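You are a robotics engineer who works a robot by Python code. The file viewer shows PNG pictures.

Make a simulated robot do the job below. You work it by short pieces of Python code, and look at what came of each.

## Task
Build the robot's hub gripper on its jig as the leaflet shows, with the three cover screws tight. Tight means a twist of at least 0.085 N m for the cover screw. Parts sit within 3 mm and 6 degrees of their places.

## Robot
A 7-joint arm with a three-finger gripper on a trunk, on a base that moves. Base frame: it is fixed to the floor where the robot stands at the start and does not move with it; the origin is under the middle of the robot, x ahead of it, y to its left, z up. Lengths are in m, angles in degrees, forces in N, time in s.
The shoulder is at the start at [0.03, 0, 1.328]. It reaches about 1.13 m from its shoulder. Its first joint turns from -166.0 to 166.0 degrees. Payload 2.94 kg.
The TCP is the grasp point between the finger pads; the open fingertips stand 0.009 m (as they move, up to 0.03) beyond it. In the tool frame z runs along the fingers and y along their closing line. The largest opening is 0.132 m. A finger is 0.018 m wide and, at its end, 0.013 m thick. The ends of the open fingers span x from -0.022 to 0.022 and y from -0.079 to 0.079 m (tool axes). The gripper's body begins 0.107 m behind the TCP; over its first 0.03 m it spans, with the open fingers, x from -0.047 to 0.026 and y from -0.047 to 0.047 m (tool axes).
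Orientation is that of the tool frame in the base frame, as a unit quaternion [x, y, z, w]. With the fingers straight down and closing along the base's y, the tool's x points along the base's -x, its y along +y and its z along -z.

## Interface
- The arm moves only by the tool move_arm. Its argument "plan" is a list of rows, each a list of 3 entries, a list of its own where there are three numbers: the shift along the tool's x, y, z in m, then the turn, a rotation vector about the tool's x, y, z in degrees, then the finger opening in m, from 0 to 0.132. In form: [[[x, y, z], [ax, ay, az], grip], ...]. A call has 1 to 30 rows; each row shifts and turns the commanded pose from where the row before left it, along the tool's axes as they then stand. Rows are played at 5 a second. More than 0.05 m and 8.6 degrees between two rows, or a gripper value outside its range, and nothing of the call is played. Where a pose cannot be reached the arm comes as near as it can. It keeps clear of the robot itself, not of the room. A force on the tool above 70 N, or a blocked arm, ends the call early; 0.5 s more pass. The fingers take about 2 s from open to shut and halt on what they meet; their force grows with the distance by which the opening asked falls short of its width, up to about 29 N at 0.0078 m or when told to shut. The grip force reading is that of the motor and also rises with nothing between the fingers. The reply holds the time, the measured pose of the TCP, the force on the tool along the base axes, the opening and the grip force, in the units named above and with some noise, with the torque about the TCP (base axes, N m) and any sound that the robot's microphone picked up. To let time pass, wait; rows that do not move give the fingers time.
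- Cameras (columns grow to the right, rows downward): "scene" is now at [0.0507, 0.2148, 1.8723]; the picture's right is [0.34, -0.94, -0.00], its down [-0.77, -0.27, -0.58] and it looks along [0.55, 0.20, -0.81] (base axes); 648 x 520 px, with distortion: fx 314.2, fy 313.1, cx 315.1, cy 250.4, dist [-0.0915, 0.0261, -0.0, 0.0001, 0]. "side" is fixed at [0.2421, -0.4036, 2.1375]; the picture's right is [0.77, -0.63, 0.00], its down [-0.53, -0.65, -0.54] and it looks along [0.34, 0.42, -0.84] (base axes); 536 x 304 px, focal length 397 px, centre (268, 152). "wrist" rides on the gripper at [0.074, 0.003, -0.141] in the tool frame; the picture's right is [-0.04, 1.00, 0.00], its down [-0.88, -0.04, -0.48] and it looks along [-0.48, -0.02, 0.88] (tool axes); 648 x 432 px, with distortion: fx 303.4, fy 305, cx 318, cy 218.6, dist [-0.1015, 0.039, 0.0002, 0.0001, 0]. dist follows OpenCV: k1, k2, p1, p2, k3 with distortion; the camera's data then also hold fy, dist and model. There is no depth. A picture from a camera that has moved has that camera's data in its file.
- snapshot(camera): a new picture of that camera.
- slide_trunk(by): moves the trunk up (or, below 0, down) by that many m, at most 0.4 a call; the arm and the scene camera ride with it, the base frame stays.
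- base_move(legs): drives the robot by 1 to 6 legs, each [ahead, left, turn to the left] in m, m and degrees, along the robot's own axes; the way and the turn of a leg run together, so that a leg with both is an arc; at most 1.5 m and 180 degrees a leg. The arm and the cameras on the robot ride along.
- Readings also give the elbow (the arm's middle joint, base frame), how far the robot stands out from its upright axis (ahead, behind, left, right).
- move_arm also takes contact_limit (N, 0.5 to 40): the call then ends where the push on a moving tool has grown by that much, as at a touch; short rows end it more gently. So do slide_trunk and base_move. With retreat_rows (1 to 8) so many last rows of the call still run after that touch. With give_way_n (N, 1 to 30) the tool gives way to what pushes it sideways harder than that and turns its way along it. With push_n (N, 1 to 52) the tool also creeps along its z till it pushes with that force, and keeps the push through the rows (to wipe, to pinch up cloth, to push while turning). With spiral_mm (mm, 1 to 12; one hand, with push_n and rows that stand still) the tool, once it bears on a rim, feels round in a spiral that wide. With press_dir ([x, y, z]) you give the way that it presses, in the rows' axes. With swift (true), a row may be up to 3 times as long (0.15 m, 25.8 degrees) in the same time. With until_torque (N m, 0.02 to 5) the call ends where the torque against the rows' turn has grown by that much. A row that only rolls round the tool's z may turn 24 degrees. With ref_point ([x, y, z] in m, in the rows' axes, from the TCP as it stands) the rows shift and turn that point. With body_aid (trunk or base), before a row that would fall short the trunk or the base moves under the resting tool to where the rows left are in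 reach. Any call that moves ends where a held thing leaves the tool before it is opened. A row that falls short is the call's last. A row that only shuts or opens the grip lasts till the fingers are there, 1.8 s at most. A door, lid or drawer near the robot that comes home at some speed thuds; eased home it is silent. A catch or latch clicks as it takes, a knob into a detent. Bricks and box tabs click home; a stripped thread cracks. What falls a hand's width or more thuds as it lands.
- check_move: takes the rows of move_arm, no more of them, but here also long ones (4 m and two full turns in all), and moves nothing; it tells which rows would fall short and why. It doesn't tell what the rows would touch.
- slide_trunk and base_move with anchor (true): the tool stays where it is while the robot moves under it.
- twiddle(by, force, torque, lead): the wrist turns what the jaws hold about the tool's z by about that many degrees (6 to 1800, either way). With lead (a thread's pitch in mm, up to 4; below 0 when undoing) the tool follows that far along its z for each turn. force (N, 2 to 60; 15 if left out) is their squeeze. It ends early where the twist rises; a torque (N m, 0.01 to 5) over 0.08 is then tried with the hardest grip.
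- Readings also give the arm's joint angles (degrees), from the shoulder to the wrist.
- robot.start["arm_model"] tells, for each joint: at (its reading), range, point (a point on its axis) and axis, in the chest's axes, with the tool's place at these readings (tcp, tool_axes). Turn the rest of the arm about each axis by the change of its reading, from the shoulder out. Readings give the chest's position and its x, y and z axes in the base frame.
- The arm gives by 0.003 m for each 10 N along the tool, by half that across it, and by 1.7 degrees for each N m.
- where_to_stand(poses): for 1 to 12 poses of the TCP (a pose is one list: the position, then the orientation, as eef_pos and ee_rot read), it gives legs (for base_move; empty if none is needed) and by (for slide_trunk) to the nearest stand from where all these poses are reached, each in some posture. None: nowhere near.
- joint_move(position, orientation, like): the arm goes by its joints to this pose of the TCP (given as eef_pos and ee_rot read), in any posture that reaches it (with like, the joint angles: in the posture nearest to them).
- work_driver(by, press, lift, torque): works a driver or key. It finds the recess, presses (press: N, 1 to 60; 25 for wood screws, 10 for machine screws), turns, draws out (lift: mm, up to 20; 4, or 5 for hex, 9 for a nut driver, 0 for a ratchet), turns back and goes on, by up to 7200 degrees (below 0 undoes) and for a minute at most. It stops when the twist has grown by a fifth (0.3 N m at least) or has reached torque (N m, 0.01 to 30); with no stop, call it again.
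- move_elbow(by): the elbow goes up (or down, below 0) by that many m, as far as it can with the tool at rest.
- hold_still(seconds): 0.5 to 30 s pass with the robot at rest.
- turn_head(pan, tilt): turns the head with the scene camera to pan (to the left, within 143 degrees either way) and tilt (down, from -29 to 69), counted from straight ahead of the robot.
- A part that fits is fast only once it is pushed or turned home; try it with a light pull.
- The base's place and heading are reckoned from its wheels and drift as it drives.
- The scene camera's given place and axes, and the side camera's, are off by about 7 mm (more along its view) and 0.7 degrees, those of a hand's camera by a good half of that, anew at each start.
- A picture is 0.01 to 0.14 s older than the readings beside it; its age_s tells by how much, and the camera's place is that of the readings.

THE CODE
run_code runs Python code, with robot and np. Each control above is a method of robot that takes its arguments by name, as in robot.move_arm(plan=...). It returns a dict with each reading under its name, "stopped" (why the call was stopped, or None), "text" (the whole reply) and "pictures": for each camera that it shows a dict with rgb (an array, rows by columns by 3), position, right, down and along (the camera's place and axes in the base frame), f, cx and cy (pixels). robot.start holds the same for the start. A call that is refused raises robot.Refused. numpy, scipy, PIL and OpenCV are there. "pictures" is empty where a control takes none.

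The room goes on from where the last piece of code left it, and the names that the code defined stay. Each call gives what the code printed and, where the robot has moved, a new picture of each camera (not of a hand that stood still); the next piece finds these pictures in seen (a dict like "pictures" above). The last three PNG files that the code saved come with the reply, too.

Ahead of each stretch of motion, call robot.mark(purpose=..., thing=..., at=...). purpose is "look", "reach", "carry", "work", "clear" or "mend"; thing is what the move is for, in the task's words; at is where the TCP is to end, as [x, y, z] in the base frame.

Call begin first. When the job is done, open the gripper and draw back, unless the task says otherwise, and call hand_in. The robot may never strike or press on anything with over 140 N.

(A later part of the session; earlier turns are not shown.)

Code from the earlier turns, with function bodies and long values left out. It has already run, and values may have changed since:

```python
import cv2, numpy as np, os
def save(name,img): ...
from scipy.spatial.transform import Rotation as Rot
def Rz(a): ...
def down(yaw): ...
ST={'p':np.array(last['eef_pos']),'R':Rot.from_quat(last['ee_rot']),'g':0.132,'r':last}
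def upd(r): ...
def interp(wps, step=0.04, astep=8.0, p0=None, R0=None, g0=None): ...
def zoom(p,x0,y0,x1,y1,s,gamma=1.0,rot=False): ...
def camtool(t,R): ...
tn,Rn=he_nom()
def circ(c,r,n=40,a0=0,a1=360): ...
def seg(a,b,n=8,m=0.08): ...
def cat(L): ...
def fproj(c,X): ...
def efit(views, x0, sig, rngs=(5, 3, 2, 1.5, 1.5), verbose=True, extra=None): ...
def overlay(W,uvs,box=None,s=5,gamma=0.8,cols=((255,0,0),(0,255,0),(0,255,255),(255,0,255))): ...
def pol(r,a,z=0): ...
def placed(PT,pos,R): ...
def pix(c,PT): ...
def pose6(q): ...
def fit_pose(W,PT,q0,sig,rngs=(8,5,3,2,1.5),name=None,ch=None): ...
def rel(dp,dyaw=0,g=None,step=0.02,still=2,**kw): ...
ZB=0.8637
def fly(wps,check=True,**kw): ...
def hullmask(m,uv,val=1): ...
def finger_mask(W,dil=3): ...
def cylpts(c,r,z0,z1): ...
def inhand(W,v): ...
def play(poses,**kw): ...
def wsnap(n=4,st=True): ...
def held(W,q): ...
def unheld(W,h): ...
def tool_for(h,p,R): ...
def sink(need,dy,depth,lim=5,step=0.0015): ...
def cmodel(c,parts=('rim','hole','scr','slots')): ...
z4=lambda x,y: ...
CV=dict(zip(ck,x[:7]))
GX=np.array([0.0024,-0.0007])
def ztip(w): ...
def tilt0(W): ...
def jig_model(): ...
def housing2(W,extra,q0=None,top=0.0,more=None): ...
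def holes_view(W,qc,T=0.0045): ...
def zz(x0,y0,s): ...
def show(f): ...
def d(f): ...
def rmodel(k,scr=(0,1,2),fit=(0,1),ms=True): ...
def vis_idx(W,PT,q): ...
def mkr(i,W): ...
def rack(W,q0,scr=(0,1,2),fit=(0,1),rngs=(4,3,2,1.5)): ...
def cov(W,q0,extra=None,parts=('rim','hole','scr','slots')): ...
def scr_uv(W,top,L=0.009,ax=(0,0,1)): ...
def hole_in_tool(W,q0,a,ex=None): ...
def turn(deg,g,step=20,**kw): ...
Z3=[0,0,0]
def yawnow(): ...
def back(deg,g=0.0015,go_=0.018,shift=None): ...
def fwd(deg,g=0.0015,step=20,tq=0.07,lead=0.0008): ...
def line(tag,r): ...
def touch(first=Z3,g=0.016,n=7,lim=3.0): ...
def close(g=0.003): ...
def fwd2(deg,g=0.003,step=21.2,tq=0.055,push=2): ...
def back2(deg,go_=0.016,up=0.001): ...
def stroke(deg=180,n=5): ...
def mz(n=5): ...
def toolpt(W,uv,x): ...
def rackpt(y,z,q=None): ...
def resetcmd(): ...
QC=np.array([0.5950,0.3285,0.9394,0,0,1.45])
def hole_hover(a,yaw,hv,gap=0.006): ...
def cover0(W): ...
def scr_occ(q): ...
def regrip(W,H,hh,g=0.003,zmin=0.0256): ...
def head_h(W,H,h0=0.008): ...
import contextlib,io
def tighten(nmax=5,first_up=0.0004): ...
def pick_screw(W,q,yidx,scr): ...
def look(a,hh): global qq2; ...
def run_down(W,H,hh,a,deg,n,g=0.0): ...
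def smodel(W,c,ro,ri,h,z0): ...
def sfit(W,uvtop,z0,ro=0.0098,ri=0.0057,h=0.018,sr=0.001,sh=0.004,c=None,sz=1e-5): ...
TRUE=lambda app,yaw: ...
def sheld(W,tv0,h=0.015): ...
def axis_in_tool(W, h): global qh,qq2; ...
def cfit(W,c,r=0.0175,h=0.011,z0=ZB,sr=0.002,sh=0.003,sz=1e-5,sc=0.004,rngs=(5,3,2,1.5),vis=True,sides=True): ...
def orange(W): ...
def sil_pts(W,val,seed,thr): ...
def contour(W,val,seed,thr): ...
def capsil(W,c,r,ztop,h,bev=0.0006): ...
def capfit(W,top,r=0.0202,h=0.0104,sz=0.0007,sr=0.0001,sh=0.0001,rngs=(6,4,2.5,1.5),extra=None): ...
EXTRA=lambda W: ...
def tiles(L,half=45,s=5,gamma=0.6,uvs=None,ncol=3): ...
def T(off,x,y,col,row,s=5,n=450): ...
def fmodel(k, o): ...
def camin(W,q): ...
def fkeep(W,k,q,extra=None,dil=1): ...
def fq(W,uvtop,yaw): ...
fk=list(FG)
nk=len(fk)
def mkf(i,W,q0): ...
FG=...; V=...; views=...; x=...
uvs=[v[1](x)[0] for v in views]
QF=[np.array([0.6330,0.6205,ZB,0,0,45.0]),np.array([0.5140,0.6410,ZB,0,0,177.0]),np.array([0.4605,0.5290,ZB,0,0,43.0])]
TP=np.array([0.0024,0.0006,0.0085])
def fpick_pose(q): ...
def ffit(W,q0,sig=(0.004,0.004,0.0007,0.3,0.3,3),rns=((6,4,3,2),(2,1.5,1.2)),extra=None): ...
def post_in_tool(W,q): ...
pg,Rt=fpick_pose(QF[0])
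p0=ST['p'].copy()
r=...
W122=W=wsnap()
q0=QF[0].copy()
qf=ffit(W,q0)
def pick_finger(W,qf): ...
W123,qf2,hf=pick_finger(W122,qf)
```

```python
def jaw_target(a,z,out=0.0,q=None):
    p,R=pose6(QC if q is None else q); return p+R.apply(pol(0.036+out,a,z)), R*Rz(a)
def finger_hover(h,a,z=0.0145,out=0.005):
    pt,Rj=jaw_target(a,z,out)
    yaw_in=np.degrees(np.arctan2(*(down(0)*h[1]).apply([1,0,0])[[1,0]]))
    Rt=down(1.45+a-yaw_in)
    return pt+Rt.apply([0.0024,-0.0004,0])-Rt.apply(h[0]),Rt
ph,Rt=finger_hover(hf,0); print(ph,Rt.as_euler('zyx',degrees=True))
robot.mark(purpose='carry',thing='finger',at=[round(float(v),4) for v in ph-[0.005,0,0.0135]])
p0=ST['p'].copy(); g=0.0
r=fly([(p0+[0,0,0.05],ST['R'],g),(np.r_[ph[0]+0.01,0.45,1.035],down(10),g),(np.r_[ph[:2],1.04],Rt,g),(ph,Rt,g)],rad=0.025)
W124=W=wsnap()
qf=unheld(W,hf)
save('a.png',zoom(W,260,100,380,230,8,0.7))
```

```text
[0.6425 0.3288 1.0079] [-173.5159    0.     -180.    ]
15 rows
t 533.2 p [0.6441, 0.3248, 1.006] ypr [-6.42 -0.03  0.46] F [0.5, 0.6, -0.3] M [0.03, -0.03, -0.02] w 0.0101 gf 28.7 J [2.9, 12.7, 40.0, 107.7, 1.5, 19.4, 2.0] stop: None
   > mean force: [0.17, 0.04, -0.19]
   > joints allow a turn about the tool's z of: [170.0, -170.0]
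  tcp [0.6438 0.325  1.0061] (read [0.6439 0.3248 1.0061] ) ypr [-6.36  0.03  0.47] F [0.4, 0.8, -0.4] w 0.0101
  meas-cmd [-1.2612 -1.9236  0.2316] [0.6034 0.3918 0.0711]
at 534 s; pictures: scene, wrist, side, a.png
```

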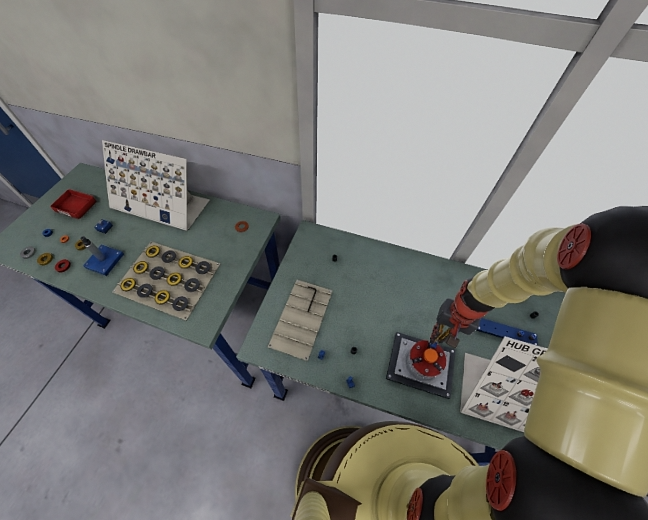

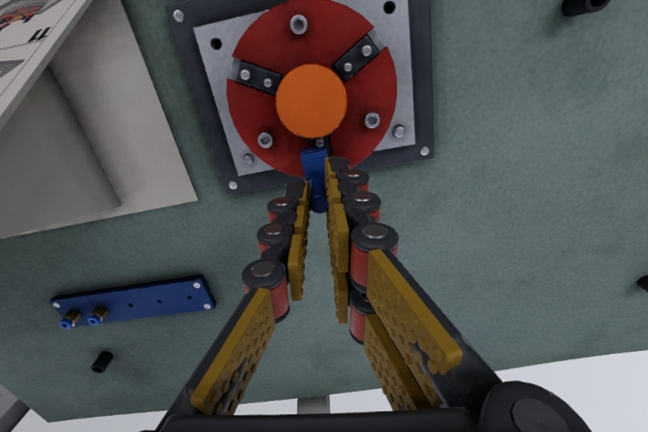

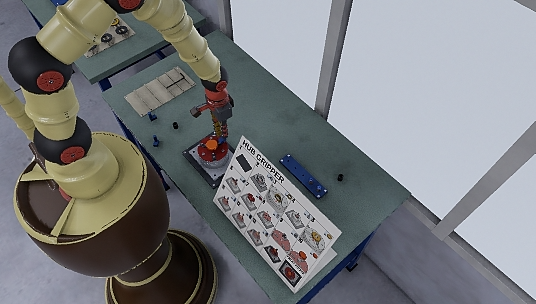

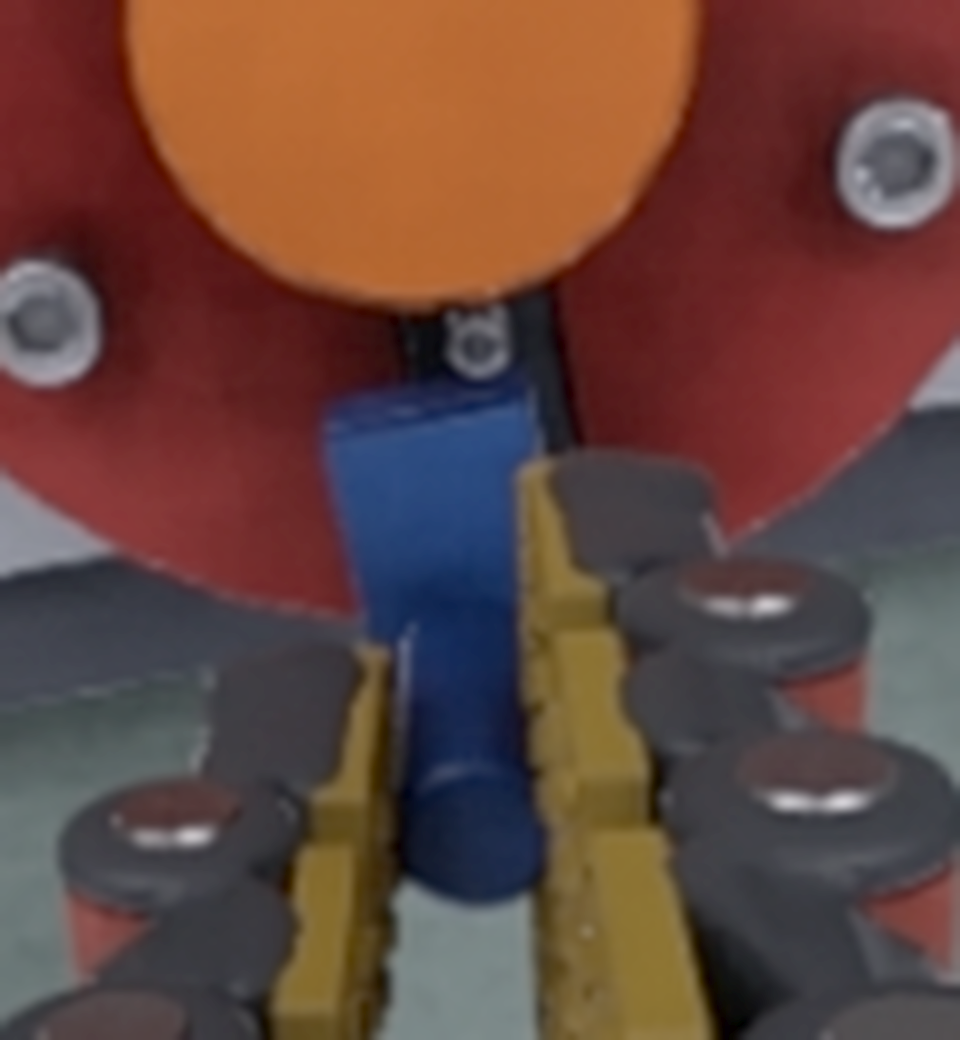

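```python
# joint model of the top: cover rim and slots, screw heads, pins
TOP=dict(hs=0.0061,hp=0.0088,r0=0.0429,r1=0.0429,r2=0.0429,t0=0.,t1=0.,t2=0.,sp=0.0140,ro=0.0029,ri=0.0025)
tk=list(TOP)
def pin_pos(k,j,outer): return Rz(120*j).apply([k['r%d'%j]-(0 if outer else k['sp']),k['t%d'%j],k['hp']])
def tmodel(k,jaws=(0,1,2),screws=(60,180,300),slots=True):
    L=[cmodel(CV,('rim','slots') if slots else ('rim',))]
    for a in screws: L.append(circ(pol(0.0412,a,k['hs']),0.0049,24))
    for j in jaws:
        L.append(circ(pin_pos(k,j,1),k['ro'],16)); L.append(circ(pin_pos(k,j,0),k['ri'],16))
    return cat(L)
def tkeep(W,q,PT,extra):
    p,R=pose6(q); m=finger_mask(W,2); e=np.zeros_like(m)
    for X in extra: hullmask(e,fproj(W,X))
    m=m|cv2.dilate(e,np.ones((5,5),np.uint8))
    uv=fproj(W,R.apply(PT[0])+p); i=np.round(uv).astype(int); ok=(i[:,0]>3)&(i[:,0]<644)&(i[:,1]>3)&(i[:,1]<428)
    ok[ok]&=m[i[ok,1],i[ok,0]]==0; return ok
def rod_occ(q): p,R=pose6(q); return [cylpts(p[:2],0.0055,p[2],p[2]+0.024)]
def cap_occ(q): p,R=pose6(q); return [cylpts(p[:2],0.0207,p[2]+0.014,p[2]+0.0258)]
def quiet(f,*a,**k):
    with contextlib.redirect_stdout(io.StringIO()): return f(*a,**k)
def top0(W,extra):
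    q0=cover0(W); q0[3:5]=tilt0(W); p,R=pose6(q0)
    qh=quiet(housing2,W,[cylpts(p[:2],0.056,p[2]-0.005,p[2]+0.015)]+extra,q0=np.r_[p[:2],p[2]-0.0055,0,0,1.45],top=0.0045)
    return np.r_[qh[:2],qh[2]+0.0059,qh[3:]]
heldocc=lambda W,h: [np.array([inhand(W,h[0]+h[1].apply(v)) for v in X]) for X in (np.array([[sx*0.0135,sy*0.0087,z] for sx in (1,-1) for sy in (1,-1) for z in (0,0.0115)]),cylpts((0.007,0),0.006,0.011,0.044))]
TV=[]
for n,scr,kind in (('W73',(),'rod'),('W84',(60,),'rod'),('W95',(60,),'rod'),('W100',(60,),'rod'),('W103',(60,180),'rod'),('W106',(60,180),'rod'),('W113',(60,180),'spr'),('W120',(60,180,300),'cap'),('W124',(60,180,300),'fin')):
    w=globals()[n]; q=top0(w,[]); p,R=pose6(q)
    ex={'rod':rod_occ(q),'spr':[cylpts(p[:2],0.011,p[2],p[2]+0.024)],'cap':cap_occ(q),'fin':cap_occ(q)+heldocc(w,hf)}[kind]
    TV.append((w,q,scr,ex))
nt=len(tk)
def mkt(i,W,q0,scr,ex):
    ok=tkeep(W,q0,tmodel(TOP,screws=scr),ex)
    def fn(x):
        PT=tmodel(dict(zip(tk,x[:nt])),screws=scr); return pix(W,placed(tuple(a[ok] for a in PT),*pose6(x[nt+6*i:nt+6*i+6])))
    return (W,fn)
views=[mkt(i,*v) for i,v in enumerate(TV)]
x=efit(views,np.r_[[TOP[k] for k in tk],np.concatenate([v[1] for v in TV])],np.r_[[0.001]*nt,np.tile([0.001,0.001,0.001,0.12,0.12,0.5],len(TV))],(2.5,2,1.5,1.2),verbose=False)
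TOP=dict(zip(tk,x[:nt])); print({k:round(float(v)*1000,2) for k,v in TOP.items()}); print(efit.sd[:nt]*1000)
for i,v in enumerate(TV): print((x[nt+6*i:nt+6*i+6]-v[1])*[1000,1000,1000,1,1,1])
qt=x[-6:]
save('a.png',overlay(W124,[views[-1][1](x)[0]],(215,0,415,200),5,0.7))
```

```text
{'hs': 6.32, 'hp': 8.62, 'r0': 42.36, 'r1': 42.27, 'r2': 42.52, 't0': -0.21, 't1': -0.17, 't2': 0.02, 'sp': 14.08, 'ro': 2.93, 'ri': 2.45}
[0.1063 0.0851 0.0496 0.0396 0.0442 0.0464 0.0367 0.0445 0.0355 0.0178 0.0178]
[ 0.2816 -0.2009  0.0152 -0.0683 -0.0624 -0.0155]
[ 0.2193  0.0178 -0.1162  0.0236 -0.0219  0.0622]
[ 0.1707  0.0403  0.0895 -0.1168 -0.0815  0.1373]
[ 0.1113 -0.4717  0.2687 -0.0739 -0.0943  0.1691]
[ 0.049   0.011  -0.0818 -0.1322  0.0458 -0.0845]
[ 0.0551 -0.0546 -0.3701 -0.0234 -0.0099  0.1163]
[ 0.2435 -0.3486 -0.3278  0.0396  0.0137  0.1594]
[ 0.3675 -0.3138 -0.2762 -0.0147 -0.0215  0.0152]
[ 0.3509 -0.2305 -0.3411 -0.0339 -0.0223  0.0041]
at 534 s; pictures: a.png
```

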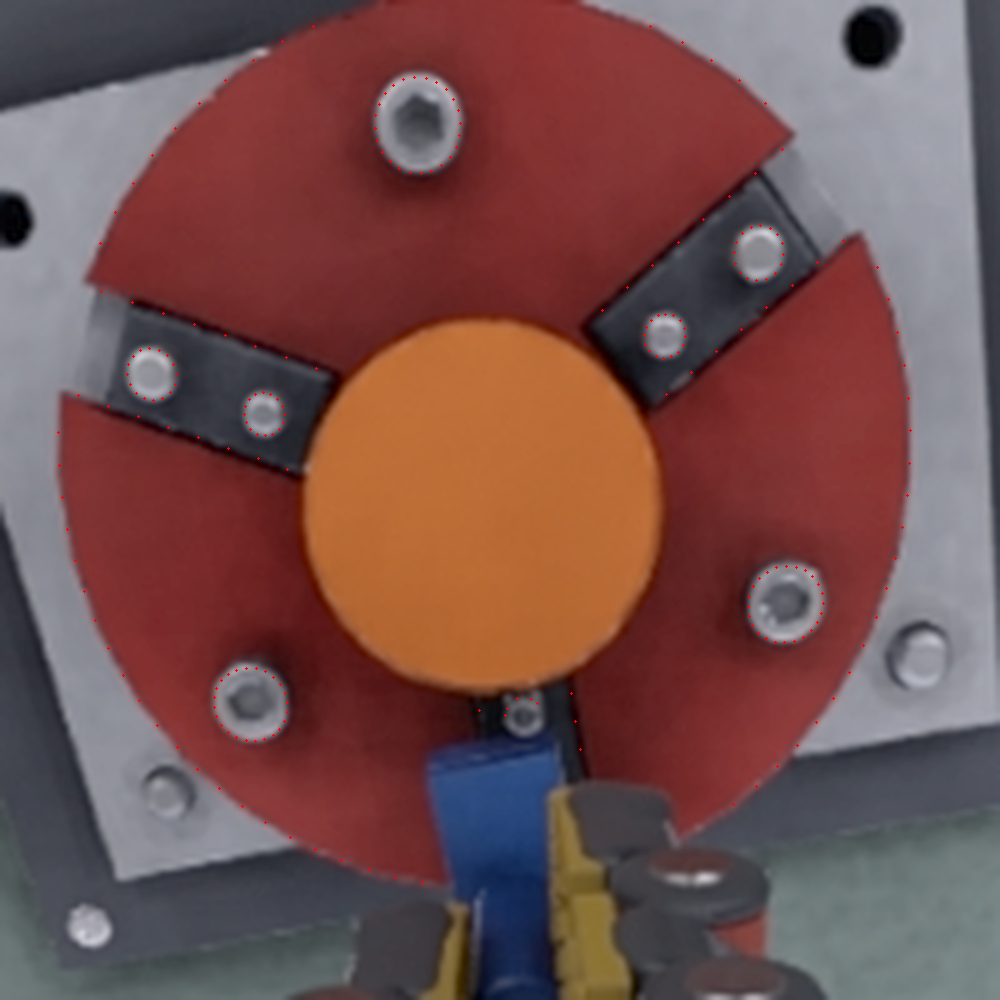

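```python
def fmodel2(k):
    a,b,hf_=k['a'],k['b'],k['hf']; px,rp,H=k['px'],k['rp'],k['H']
    return cat([seg((-a,-b,0),(-a,b,0),12,0.1),seg((-a,-b,hf_),(-a,b,hf_),12,0.1),seg((-a,b,hf_),(a,b,hf_),26,0.04),seg((-a,-b,hf_),(a,-b,hf_),26,0.04),
                circ((px,0,H-0.0006),rp,16,-65,65)])
def held_mask(W):
    # what is not hidden by the pads: a pad is yellow, the links are dark grey; use the geometry of the pads' faces
    w=W['w']; m=np.zeros((432,648),np.uint8); C=camtool(tn,Rn); zt=ztip(w)+0.003
    for s,(xa,xb) in ((-1,(-0.0066,0.0114)),(1,(-0.0196,0.0244))):
        y0=GX[1]+s*w/2
        P=[[x_,y0+s*dy,z_] for x_ in (xa,xb) for dy in (0,0.02) for z_ in (zt,-0.06)]
        hullmask(m,fproj(C,np.array(P)))
    return cv2.dilate(m,np.ones((3,3),np.uint8))
def fheld(W,h,stilt=0.8,sz=0.0003,rns=(3,2,1.5,1.2)):
    q0=unheld(W,h); PT=fmodel2(FG); p,R=pose6(q0); uv=fproj(W,R.apply(PT[0])+p); i=np.round(uv).astype(int)
    ok=held_mask(W)[i[:,1],i[:,0]]==0; PT=tuple(a[ok] for a in PT)
    q=fit_pose(W,PT,q0,(0.002,0.002,sz,stilt,stilt,3),rns); fheld.uv=fit_pose.uv
    h2=held(W,q); Rr=down(0)*h2[1]; ax=h2[1].apply([0,0,-1]); fx=h2[1].apply([1,0,0])
    print('  held foot',h2[0]*1000,'axis lean x,y (deg)',np.degrees(ax[:2]),'yaw in hand',np.degrees(np.arctan2(fx[1],-fx[0])),'post top',(h2[0]+h2[1].apply([0.007,0,0.0438]))*1000,'sd',efit.sd[3:])
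    return h2
ims=[]
for W_ in (W123,W124):
    h2=fheld(W_,hf,stilt=2); ims.append(overlay(W_,[fheld.uv],(290,138,345,220),11,0.6))
save('a.png',np.hstack(ims))
```

```text
edges 53 of 53 median |res| 0.11 px
  held foot [ 9.0596 -0.5436 54.0549] axis lean x,y (deg) [0.003  0.3361] yaw in hand 7.907285949809072 post top [ 2.1239  0.1625 10.2503] sd [0.3901 0.4395 0.7246]
   edges 52 of 53 median |res| 0.13 px
  held foot [ 9.0827 -1.5094 54.0789] axis lean x,y (deg) [ 0.1227 -1.3149] yaw in hand 8.533082068446818 post top [ 2.0665  0.5345 10.3292] sd [0.5652 0.3036 0.8032]
at 534 s; pictures: a.png
```

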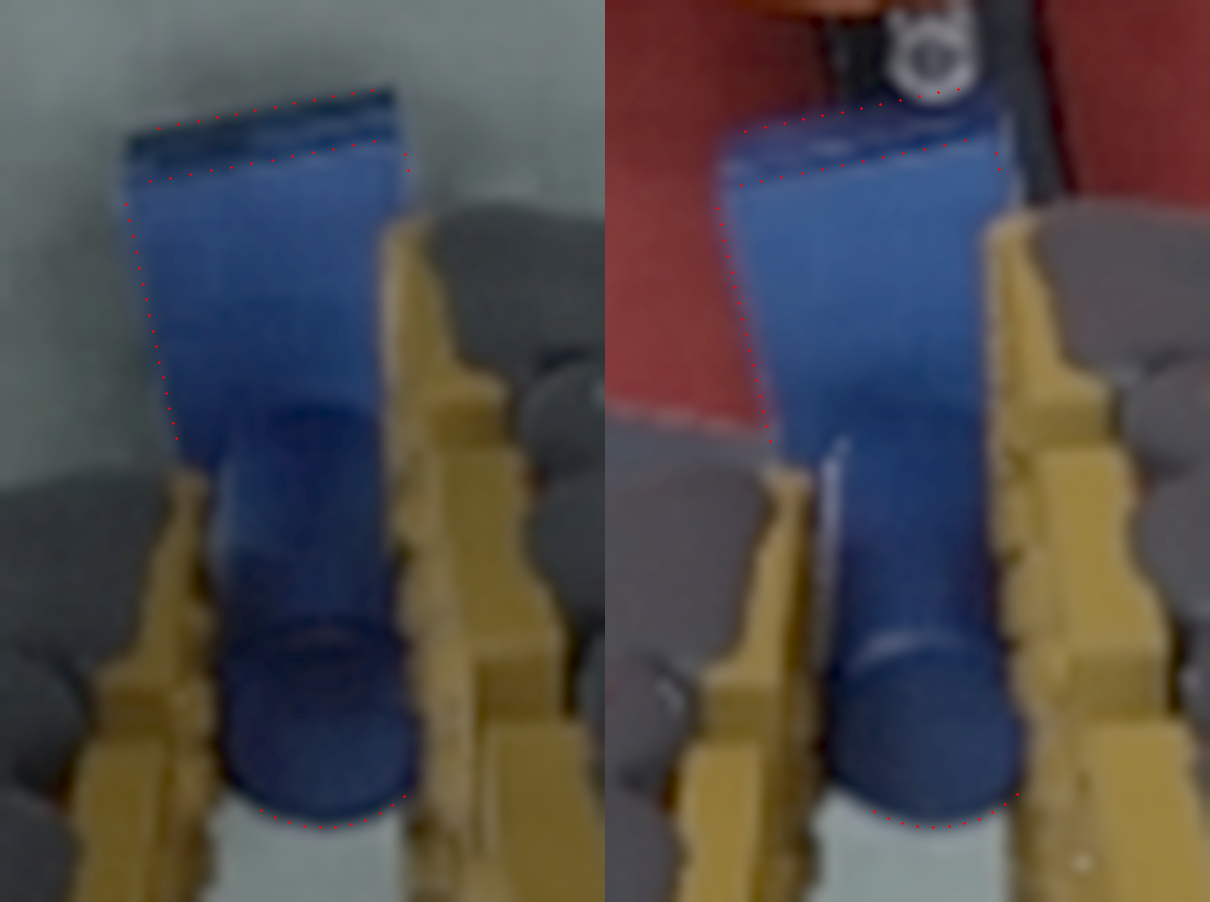

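```python
def hmean(h1,h2,w=0.5):
    return (h1[0]*(1-w)+h2[0]*w, h1[1]*Rot.from_rotvec((h1[1].inv()*h2[1]).as_rotvec()*w))
hA=quiet(fheld,W123,hf,stilt=2); hB=quiet(fheld,W124,hf,stilt=2); hf=hmean(hA,hB,0.45)
PLACED=[]
def placed_occ(q):
    p,R=pose6(q); L=[]
    for j in PLACED:
        Rj=R*Rz(120*j); c=p+Rj.apply([0.0353,0,0.001])
        L.append(c+Rj.apply(np.array([[sx*0.0135,sy*0.0087,z] for sx in (1,-1) for sy in (1,-1) for z in (0,0.0115)])))
        L.append(c+Rj.apply(cylpts((0.007,0),0.009 if j in SLEEVED else 0.006,0.011,0.044)))
    return L
SLEEVED=[]
def topfit(W,hocc=[],cap=True):
    q=top0(W,hocc+placed_occ(cover0(W))); ex=cap_occ(q)+hocc+placed_occ(q)
    PT=tmodel(TOP,jaws=[j for j in range(3) if j not in PLACED]); ok=tkeep(W,q,PT,ex)
    q0=q+[0.00025,-0.0002,-0.0002,0,0,0.05]
    q=quiet(fit_pose,W,tuple(a[ok] for a in PT),q0,(0.0005,0.0005,0.0006,0.12,0.12,0.3),(2.5,2,1.5,1.2)); topfit.uv=fit_pose.uv
    print('  top',q,'edges',int(ok.sum()),'vs flange',(q-q0)[:3]*1000); return q
def foot_goal(q,j,z):
    p,R=pose6(q); Rj=R*Rz(120*j); return p+Rj.apply([TOP['r%d'%j]-0.00704,TOP['t%d'%j],z]),Rj
def foot_err(W,h,q,j):
    pg_,Rj=foot_goal(q,j,0); pf=inhand(W,h[0]); Rf=W['tR']*h[1]
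    e=Rj.inv().apply(pf-pg_); er=(Rj.inv()*Rf).as_rotvec(degrees=True); print('  foot in jaw frame (mm)',e*1000,'turn',er); return e,er
def goto_foot(W,h,q,j,z,step=0.004,still=2):
    pt,Rt=tool_for(h,*foot_goal(q,j,z))
    P=interp([(pt,Rt,None)],step=step,p0=W['tp'],R0=W['tR']); ST['p']=W['tp']; ST['R']=W['tR']
    return play(P+[P[-1]]*still)
qt=topfit(W,heldocc(W,hf)); foot_err(W,hf,qt,0)
r=goto_foot(W,hf,qt,0,0.0112)
W125=W=wsnap(); hn=fheld(W,hf); qt=topfit(W,heldocc(W,hf)); foot_err(W,hf,qt,0)
save('a.png',overlay(W,[topfit.uv,fheld.uv],(235,20,405,220),5,0.7))
```

```text
top [ 0.592   0.329   0.9396 -0.3138  0.2235  1.5524] edges 233 vs flange [ 0.0996 -0.0271 -0.1367]
  foot in jaw frame (mm) [ 7.14   -4.5321 12.5432] turn [ 0.3791 -0.0997  0.2843]
t 535.3 p [0.6366, 0.3296, 1.0052] ypr [-6.19 -0.11 -0.12] F [-0.2, -0.7, 0.5] M [0.0, 0.01, -0.01] w 0.0101 gf 29.2 J [2.0, 12.0, 40.4, 108.8, 0.0, 18.4, 4.4] stop: None
   > mean force: [-0.05, 0.08, 0.0]
   > joints allow a turn about the tool's z of: [160.0, -170.0]
  tcp [0.6362 0.3287 1.0051] (read [0.6367 0.3297 1.0052] ) ypr [-6.3  -0.15 -0.06] F [0.5, -0.5, -0.7] w 0.0101
  meas-cmd [-1.6401 -2.8888  0.7102] [0.456  0.1263 0.408 ]
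   edges 40 of 52 median |res| 0.13 px
  held foot [10.0347 -1.5596 53.928 ] axis lean x,y (deg) [ 1.2321 -1.0451] yaw in hand 8.341249187015285 post top [ 2.1689  0.2545 10.3129] sd [0.5045 0.4264 0.8294]
  top [ 0.5923  0.3275  0.9395 -0.382   0.1509  1.6485] edges 230 vs flange [-0.1311 -0.0977 -0.0394]
  foot in jaw frame (mm) [-0.398   0.2912 11.6715] turn [-0.0844 -0.1946  0.2381]
at 536 s; pictures: scene, wrist, side, a.png
```

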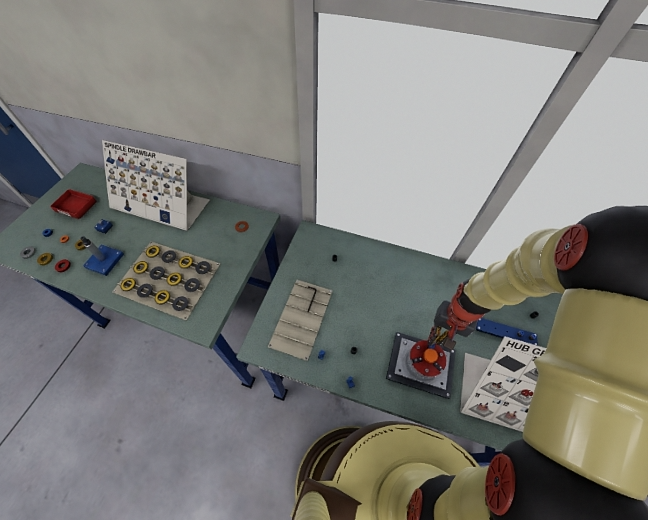

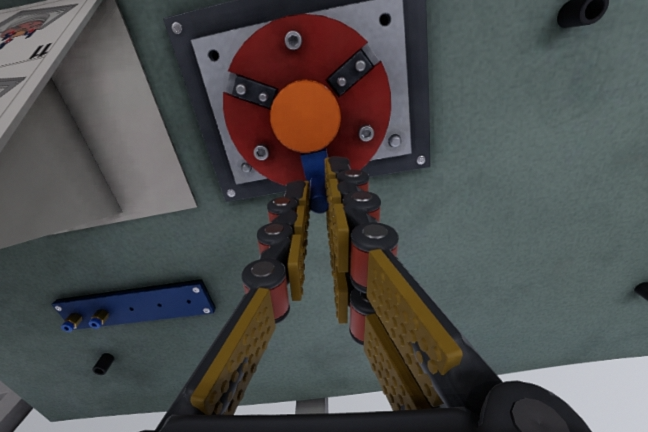

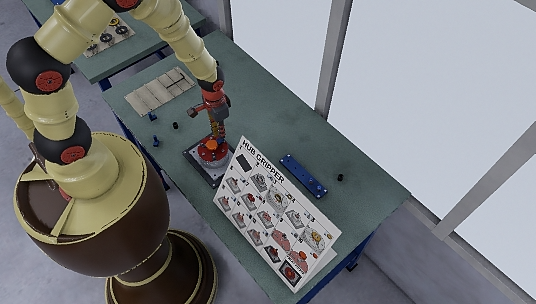

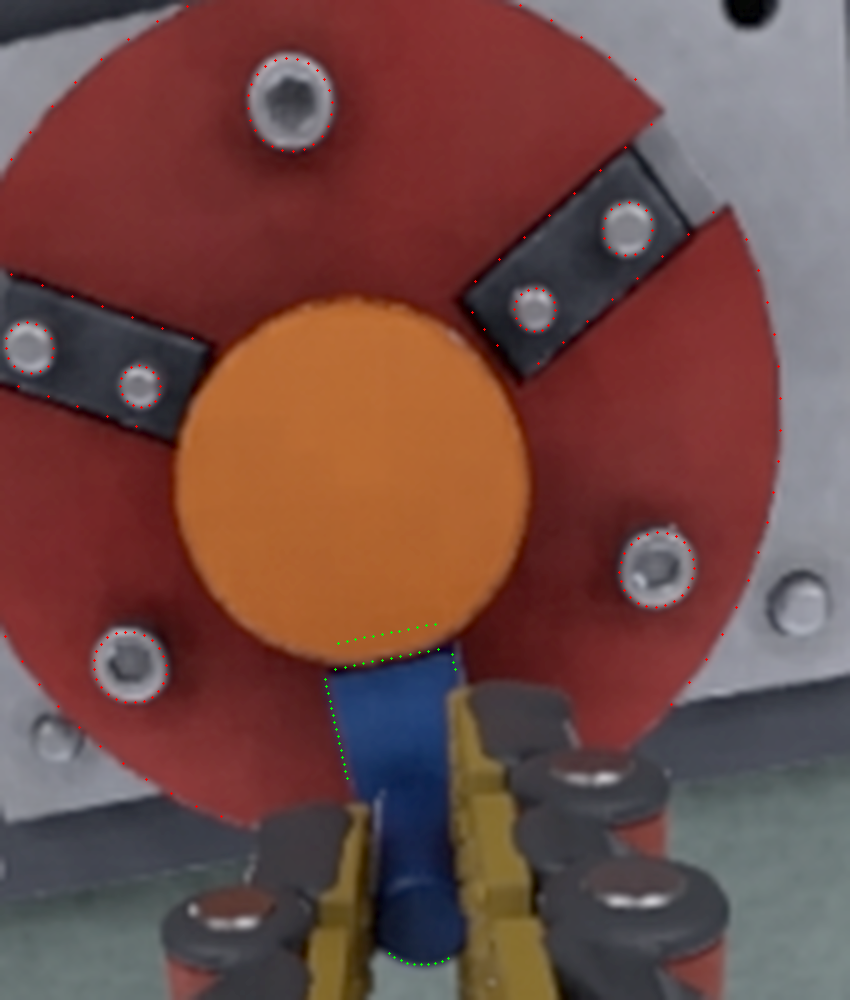

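```python
need=(pose6(qt)[1]).apply([0.0003,-0.0001,0]); need[2]=0
r=sink(need,0,0.0125,lim=4,step=0.0012)
W126=W=wsnap(); qt=topfit(W,heldocc(W,hf)); foot_err(W,hf,qt,0); print(ST['r']['text'])
save('a.png',overlay(W,[topfit.uv,fheld.uv],(235,20,405,220),5,0.7))
```

```text
t 538.1 p [0.6379, 0.33, 0.9998] ypr [-6.31 -0.22 -0.24] F [-0.8, -0.7, -0.5] M [-0.06, 0.01, -0.01] w 0.0101 gf 28.8 J [1.8, 12.6, 40.7, 108.4, -0.4, 17.9, 4.9] stop: stopped in row 9: the force on the tool changed by as much as was asked; the commanded pose now lies on the row's line, as far along as the tool got
   > joints allow a turn about the tool's z of: [160.0, -170.0]
   > stopped in row 9: the force on the tool changed by as much as was asked; the commanded pose now lies on the row's line, as far along as the tool got
  tcp [0.6363 0.3305 0.9994] (read [0.6374 0.3303 1.0002] ) ypr [-6.38 -0.24 -0.27] F [0.8, -2.3, -0.6] w 0.0101
  meas-cmd [-1.8718 -0.8108 -0.4314] [0.246  0.0393 0.3289]
  top [ 0.592   0.3287  0.9389 -0.3815  0.2076  1.6099] edges 231 vs flange [-0.0302 -0.0311  0.0878]
  foot in jaw frame (mm) [0.1394 0.7906 6.4757] turn [-0.2989 -0.3316  0.1964]
time_s: 539.1
eef_pos: [0.6374, 0.3303, 1.0002]
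ee_rot: [0.056, 0.998, -0.002, 0.002]
force: [0.8, -2.3, -0.6]
mean force: [1.28, -2.47, -0.87]
moment: [-0.14, -0.05, 0.0]
width: 0.0101
gripper_force: 29.1
joint angles: [1.7, 12.4, 40.8, 108.6, -0.7, 17.6, 5.4]
elbow: [0.4615, 0.3369, 1.6497]
trunk travel left (down, up): [-0.395, 0.145]
robot x, y, heading: [0.1784, 0.34, -0.1]
stands out: [0.506, 0.291, 0.3, 0.27]
chest position: [0.1846, 0.3445, 1.3301]
chest axes: [[1.0, 0.0004, -0.0044], [-0.0004, 1.0, -0.0004], [0.0044, 0.0004, 1.0]]
head pan, tilt: [19.7, 54.1]
at 539 s; pictures: scene, wrist, side, a.png
```

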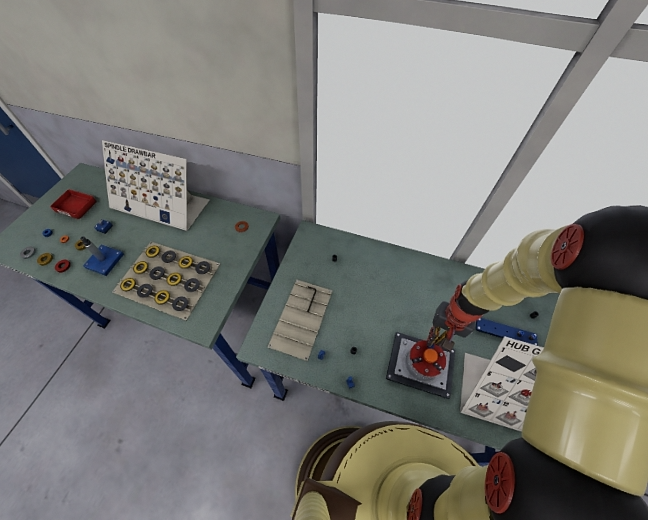

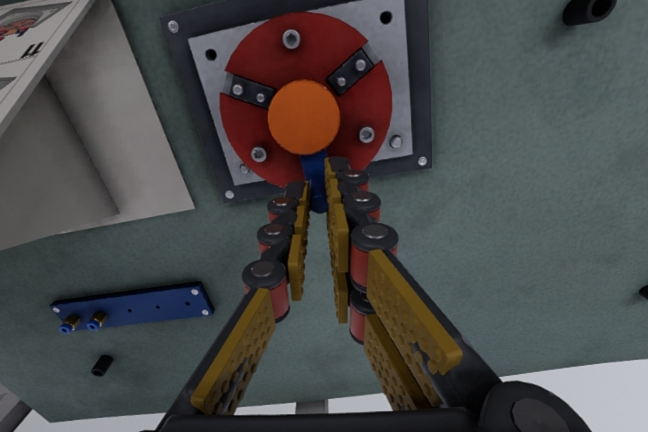

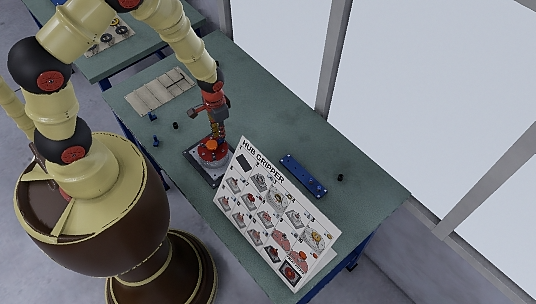

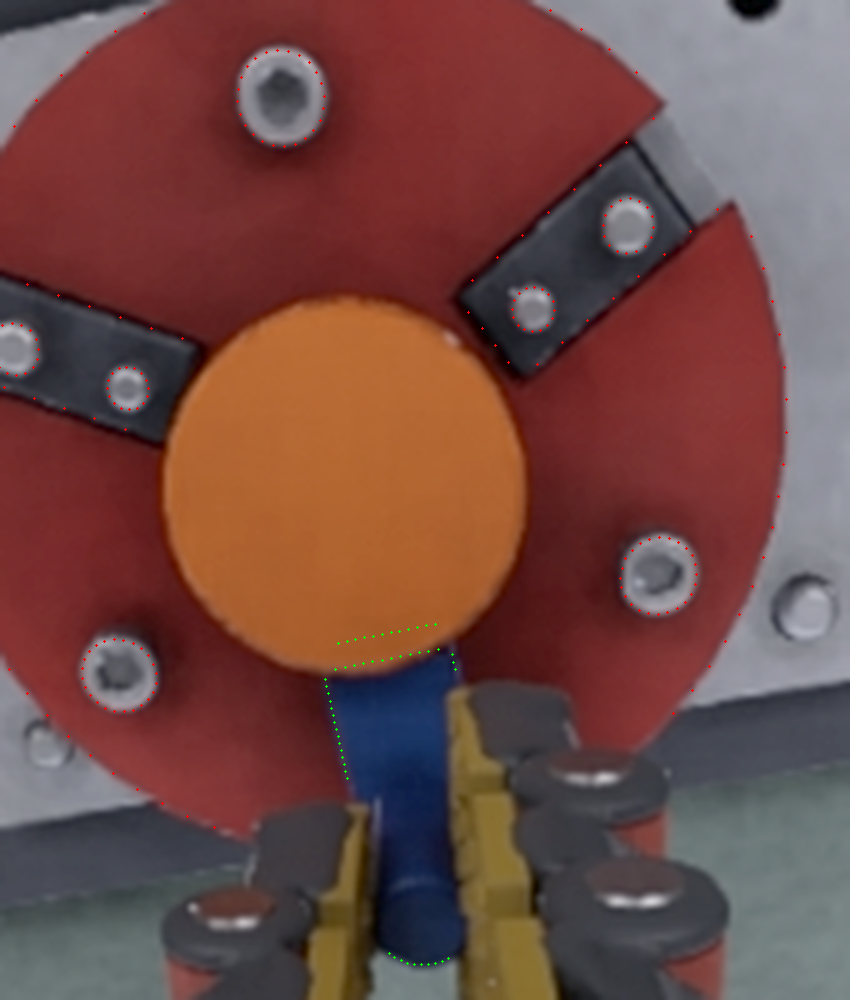

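```python
robot.mark(purpose='work',thing='finger',at=[round(float(v),4) for v in ST['p']-[0,0,0.006]])
def press(n=15,rows=8,relief=True):
    g=ST['g']; F=np.array(ST['r'].get('mean_force',ST['r']['force']),float); F[2]=0
    s=ST['R'].inv().apply(F*0.00015) if relief else np.zeros(3)
    r=robot.move_arm(plan=[[[float(s[0]),float(s[1]),0],Z3,g]]+[[Z3,Z3,g]]*(rows-1),push_n=n); upd(r); line('press',r); print([l for l in r['text'].splitlines() if 'heard' in l or 'mean' in l]); return r
print([k for k in ST['r']])
r=press(15)
W127=W=wsnap(); qt=topfit(W,heldocc(W,hf)); foot_err(W,hf,qt,0)
save('a.png',overlay(W,[topfit.uv,fheld.uv],(235,20,405,220),5,0.7))
```

```text
['stopped', 'text', 'time_s', 'eef_pos', 'ee_rot', 'force', 'mean force', 'moment', 'width', 'gripper_force', 'joint angles', 'elbow', 'trunk travel left (down, up)', 'robot x, y, heading', 'stands out', 'chest position', 'chest axes', 'head pan, tilt', 'pictures']
press t 540.9 p [0.638, 0.3299, 0.9949] yaw -6.3 F [-1.4, -2.5, 15.7] M [-0.06, 0.14, -0.01] w 0.0101 gf 28.7 None 
['mean force: [-1.2, -1.78, 13.46]', 'heard: snap']
  tcp [0.6383 0.3299 0.995 ] (read [0.638  0.3299 0.9949] ) ypr [-6.22 -0.1  -0.11] F [-1.8, -2.1, 15.7] w 0.0101
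  meas-cmd [ 0.1365 -1.5031 -4.8356] [0.4072 0.1721 0.4944]
  top [ 0.593   0.3284  0.9397 -0.3535  0.1969  1.6444] edges 229 vs flange [-0.122  -0.0941  0.0585]
  foot in jaw frame (mm) [1.0088 0.5544 1.3254] turn [-0.162  -0.1935  0.329 ]
at 541 s; pictures: scene, wrist, side, a.png
```

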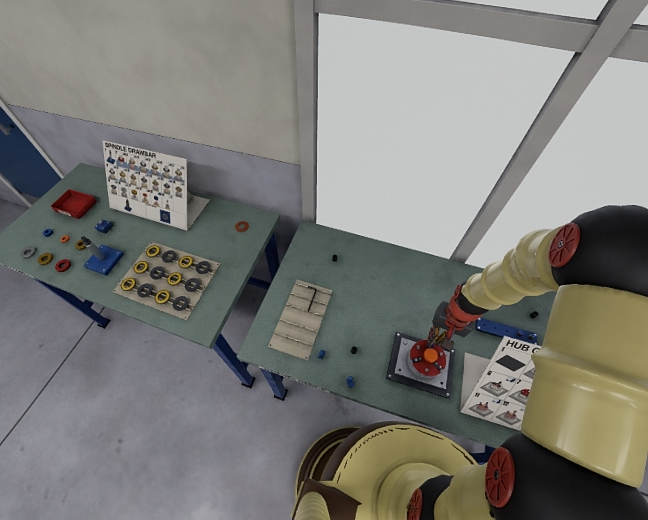

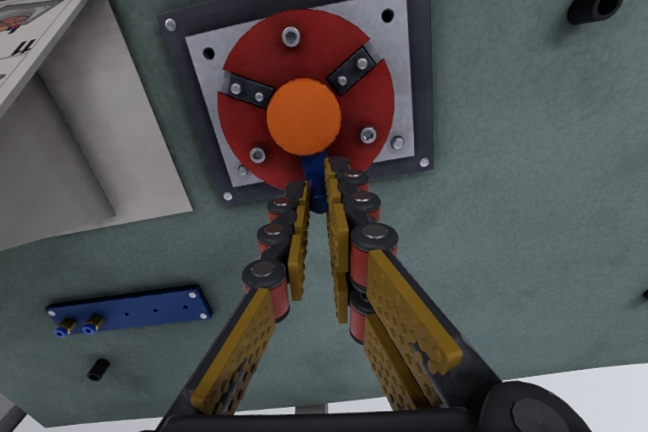

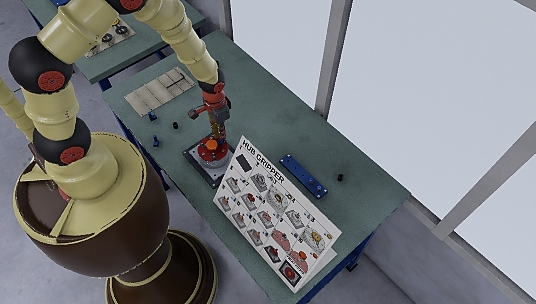

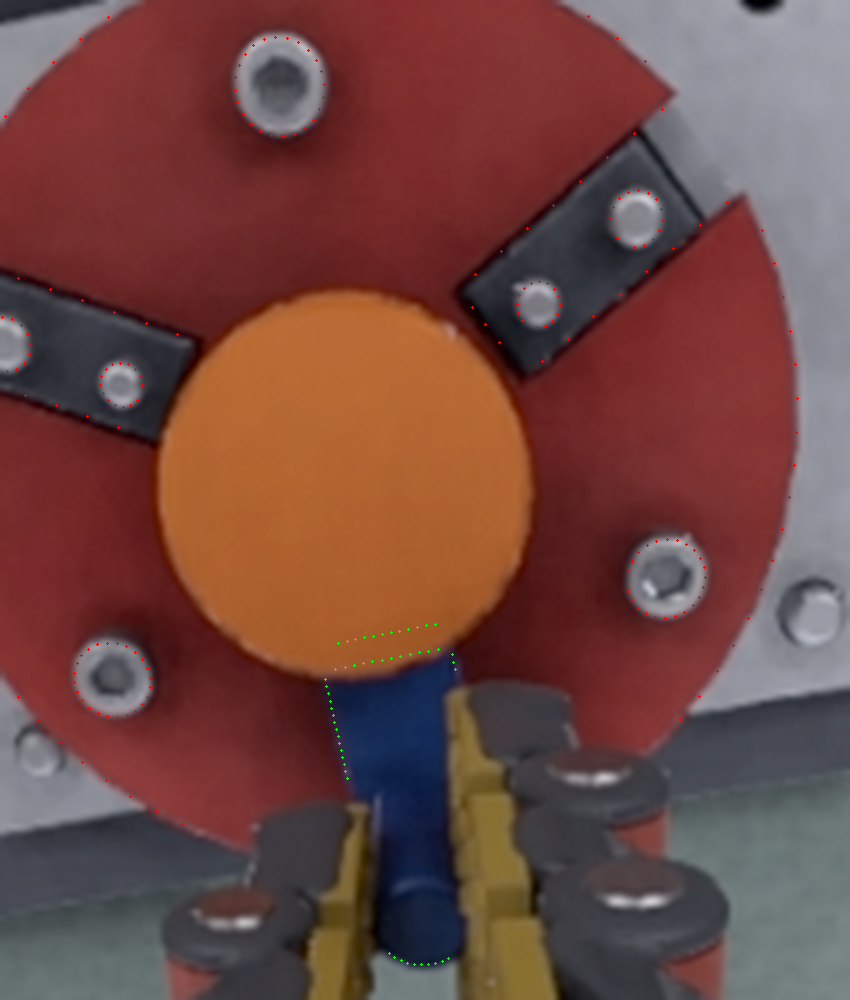

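```python
def pull(extra=0.0019):
    g=ST['g']; up=max(ST['r']['force'][2],0)*0.00031+extra; z0=ST['r']['eef_pos'][2]
    r=robot.move_arm(plan=[[[0,0,-up/2],Z3,g]]*2+[[Z3,Z3,g]]*2); upd(r); line('pull',r); print('  mean',r['mean force'],'rose %.1f mm'%((r['eef_pos'][2]-z0)*1000), [l for l in r['text'].splitlines() if 'heard' in l])
    return r['mean force'][2]<-1.5 and r['eef_pos'][2]-z0<0.0015
ok=pull(); print('holds',ok)
if ok:
    PLACED=[0]
    pg,Rt=fpick_pose(QF[1]); print(pg)
    robot.mark(purpose='clear',thing='finger',at=[round(float(v),4) for v in ST['p']+[0,0,0.04]])
    r=robot.move_arm(plan=[[Z3,Z3,0.02]]*2); upd(r); ST['g']=0.02; line('open',r); assert r['width']>0.017
    robot.mark(purpose='reach',thing='finger',at=[round(float(v),4) for v in pg])
    resetcmd(); p0=ST['p'].copy()
    r=fly([(p0+[0,0,0.045],ST['R'],0.02),(np.array([0.585,0.48,1.03]),down(85),0.028),(np.r_[pg[:2],0.985],Rt,0.028),(pg+[0,0,0.023],Rt,0.028)],rad=0.022)
    W128=W=wsnap()
    q0=QF[1].copy(); q0[:2]+=Rt.apply([0.0024,-0.0004,0])[:2]; q0[3:5]=tilt0(W)
    qf=ffit(W,q0); print(post_in_tool(W,qf)*1000)
    save('a.png',overlay(W,[ffit.uv],(260,100,380,230),7,0.7))
```

```text
pull t 542.3 p [0.6375, 0.3301, 0.995] yaw -6.4 F [2.0, -3.2, -1.4] M [-0.14, -0.13, 0.02] w 0.0101 gf 29.0 None 
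  mean [0.79, -2.69, -1.01] rose 0.1 mm []
holds False
at 542 s; pictures: scene, wrist, side
```

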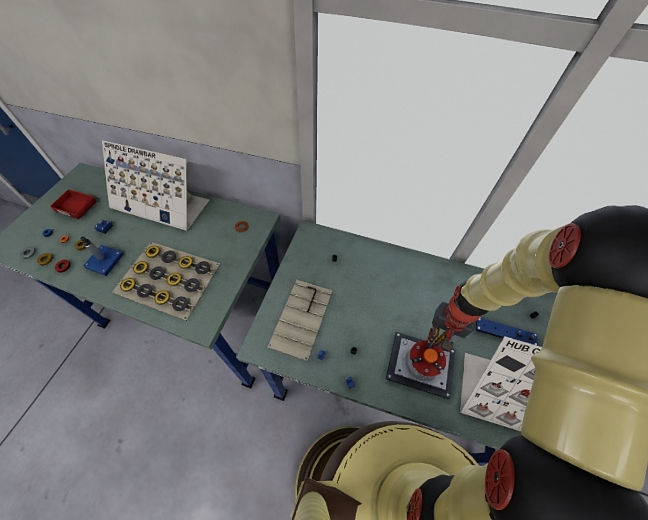

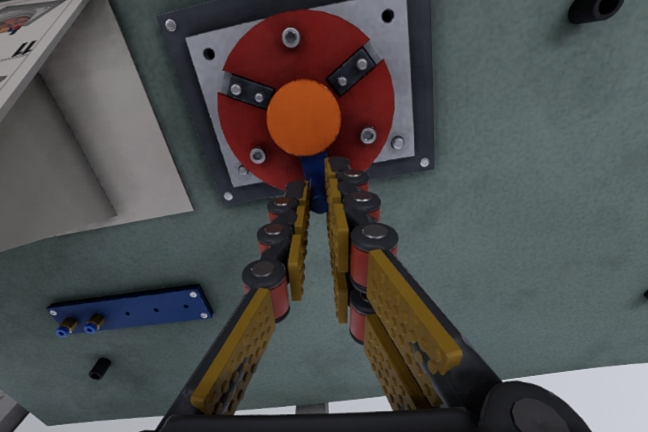

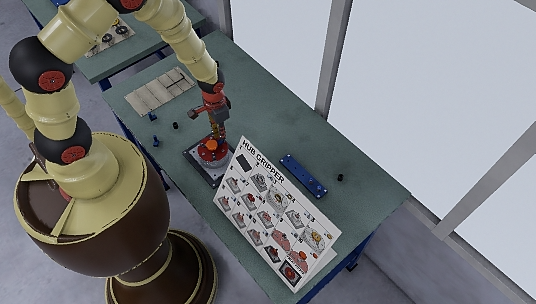

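```python
def pull(extra=0.0013):
    g=ST['g']; up=max(ST['r']['force'][2],0)*0.00040+extra; z0=ST['r']['eef_pos'][2]
    r=robot.move_arm(plan=[[[0,0,-up/2],Z3,g]]*2+[[Z3,Z3,g]]*2); upd(r); line('pull',r); print('  mean',r['mean force'],'rose %.1f mm'%((r['eef_pos'][2]-z0)*1000), [l for l in r['text'].splitlines() if 'heard' in l])
    return r['mean force'][2]<-1.5 and r['eef_pos'][2]-z0<0.0015
ok=pull(0.001); print('holds',ok)
if ok:
    PLACED=[0]
    pg,Rt=fpick_pose(QF[1]); print(pg)
    robot.mark(purpose='clear',thing='finger',at=[round(float(v),4) for v in ST['p']+[0,0,0.04]])
    r=robot.move_arm(plan=[[Z3,Z3,0.02]]*2); upd(r); ST['g']=0.02; line('open',r); assert r['width']>0.017
    robot.mark(purpose='reach',thing='finger',at=[round(float(v),4) for v in pg])
    resetcmd(); p0=ST['p'].copy()
    r=fly([(p0+[0,0,0.045],ST['R'],0.02),(np.array([0.585,0.48,1.03]),down(85),0.028),(np.r_[pg[:2],0.985],Rt,0.028),(pg+[0,0,0.023],Rt,0.028)],rad=0.022)
    W128=W=wsnap()
    q0=QF[1].copy(); q0[:2]+=Rt.apply([0.0024,-0.0004,0])[:2]; q0[3:5]=tilt0(W)
    qf=ffit(W,q0); print(post_in_tool(W,qf)*1000)
    save('a.png',overlay(W,[ffit.uv],(260,100,380,230),7,0.7))
```

```text
pull t 543.2 p [0.6365, 0.3303, 0.9955] yaw -6.4 F [1.0, -3.9, -4.7] M [-0.2, -0.11, 0.0] w 0.0101 gf 29.1 None 
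  mean [1.1, -3.38, -3.44] rose 0.5 mm []
holds True
[0.507  0.6414 0.916 ]
open t 545.2 p [0.6363, 0.3302, 0.9956] yaw -6.4 F [-0.4, 0.5, 0.3] M [0.02, 0.02, 0.0] w 0.0199 gf 0.0 None 
31 rows
t 551.8 p [0.5066, 0.6441, 0.9427] ypr [176.91   0.23   0.12] F [-0.3, 0.3, -0.1] M [-0.03, -0.03, 0.01] w 0.028 gf 0.0 J [-45.1, 17.8, 45.4, 104.1, 1.5, 12.6, -133.3] stop: None
   > mean force: [0.57, 0.04, -0.47]
   > joints allow a turn about the tool's z of: [300.0, -40.0]
  tcp [0.5054 0.6436 0.9432] (read [0.5065 0.644  0.9428] ) ypr [176.89   0.44   0.13] F [0.1, -0.5, -0.5] w 0.028
  meas-cmd [-1.6162  2.2223  4.1991] [ 0.1344  0.4397 -0.1096]
   edges 88 of 88 median |res| 0.24 px
  finger [  0.5146   0.6415   0.8638   0.5183  -0.8761 176.7358] sd [0.0002 0.0001 0.0006 0.2093 0.2164 0.6945]
[ 1.9156  2.0617 35.6837]
at 552 s; pictures: scene, wrist, side, a.png
```

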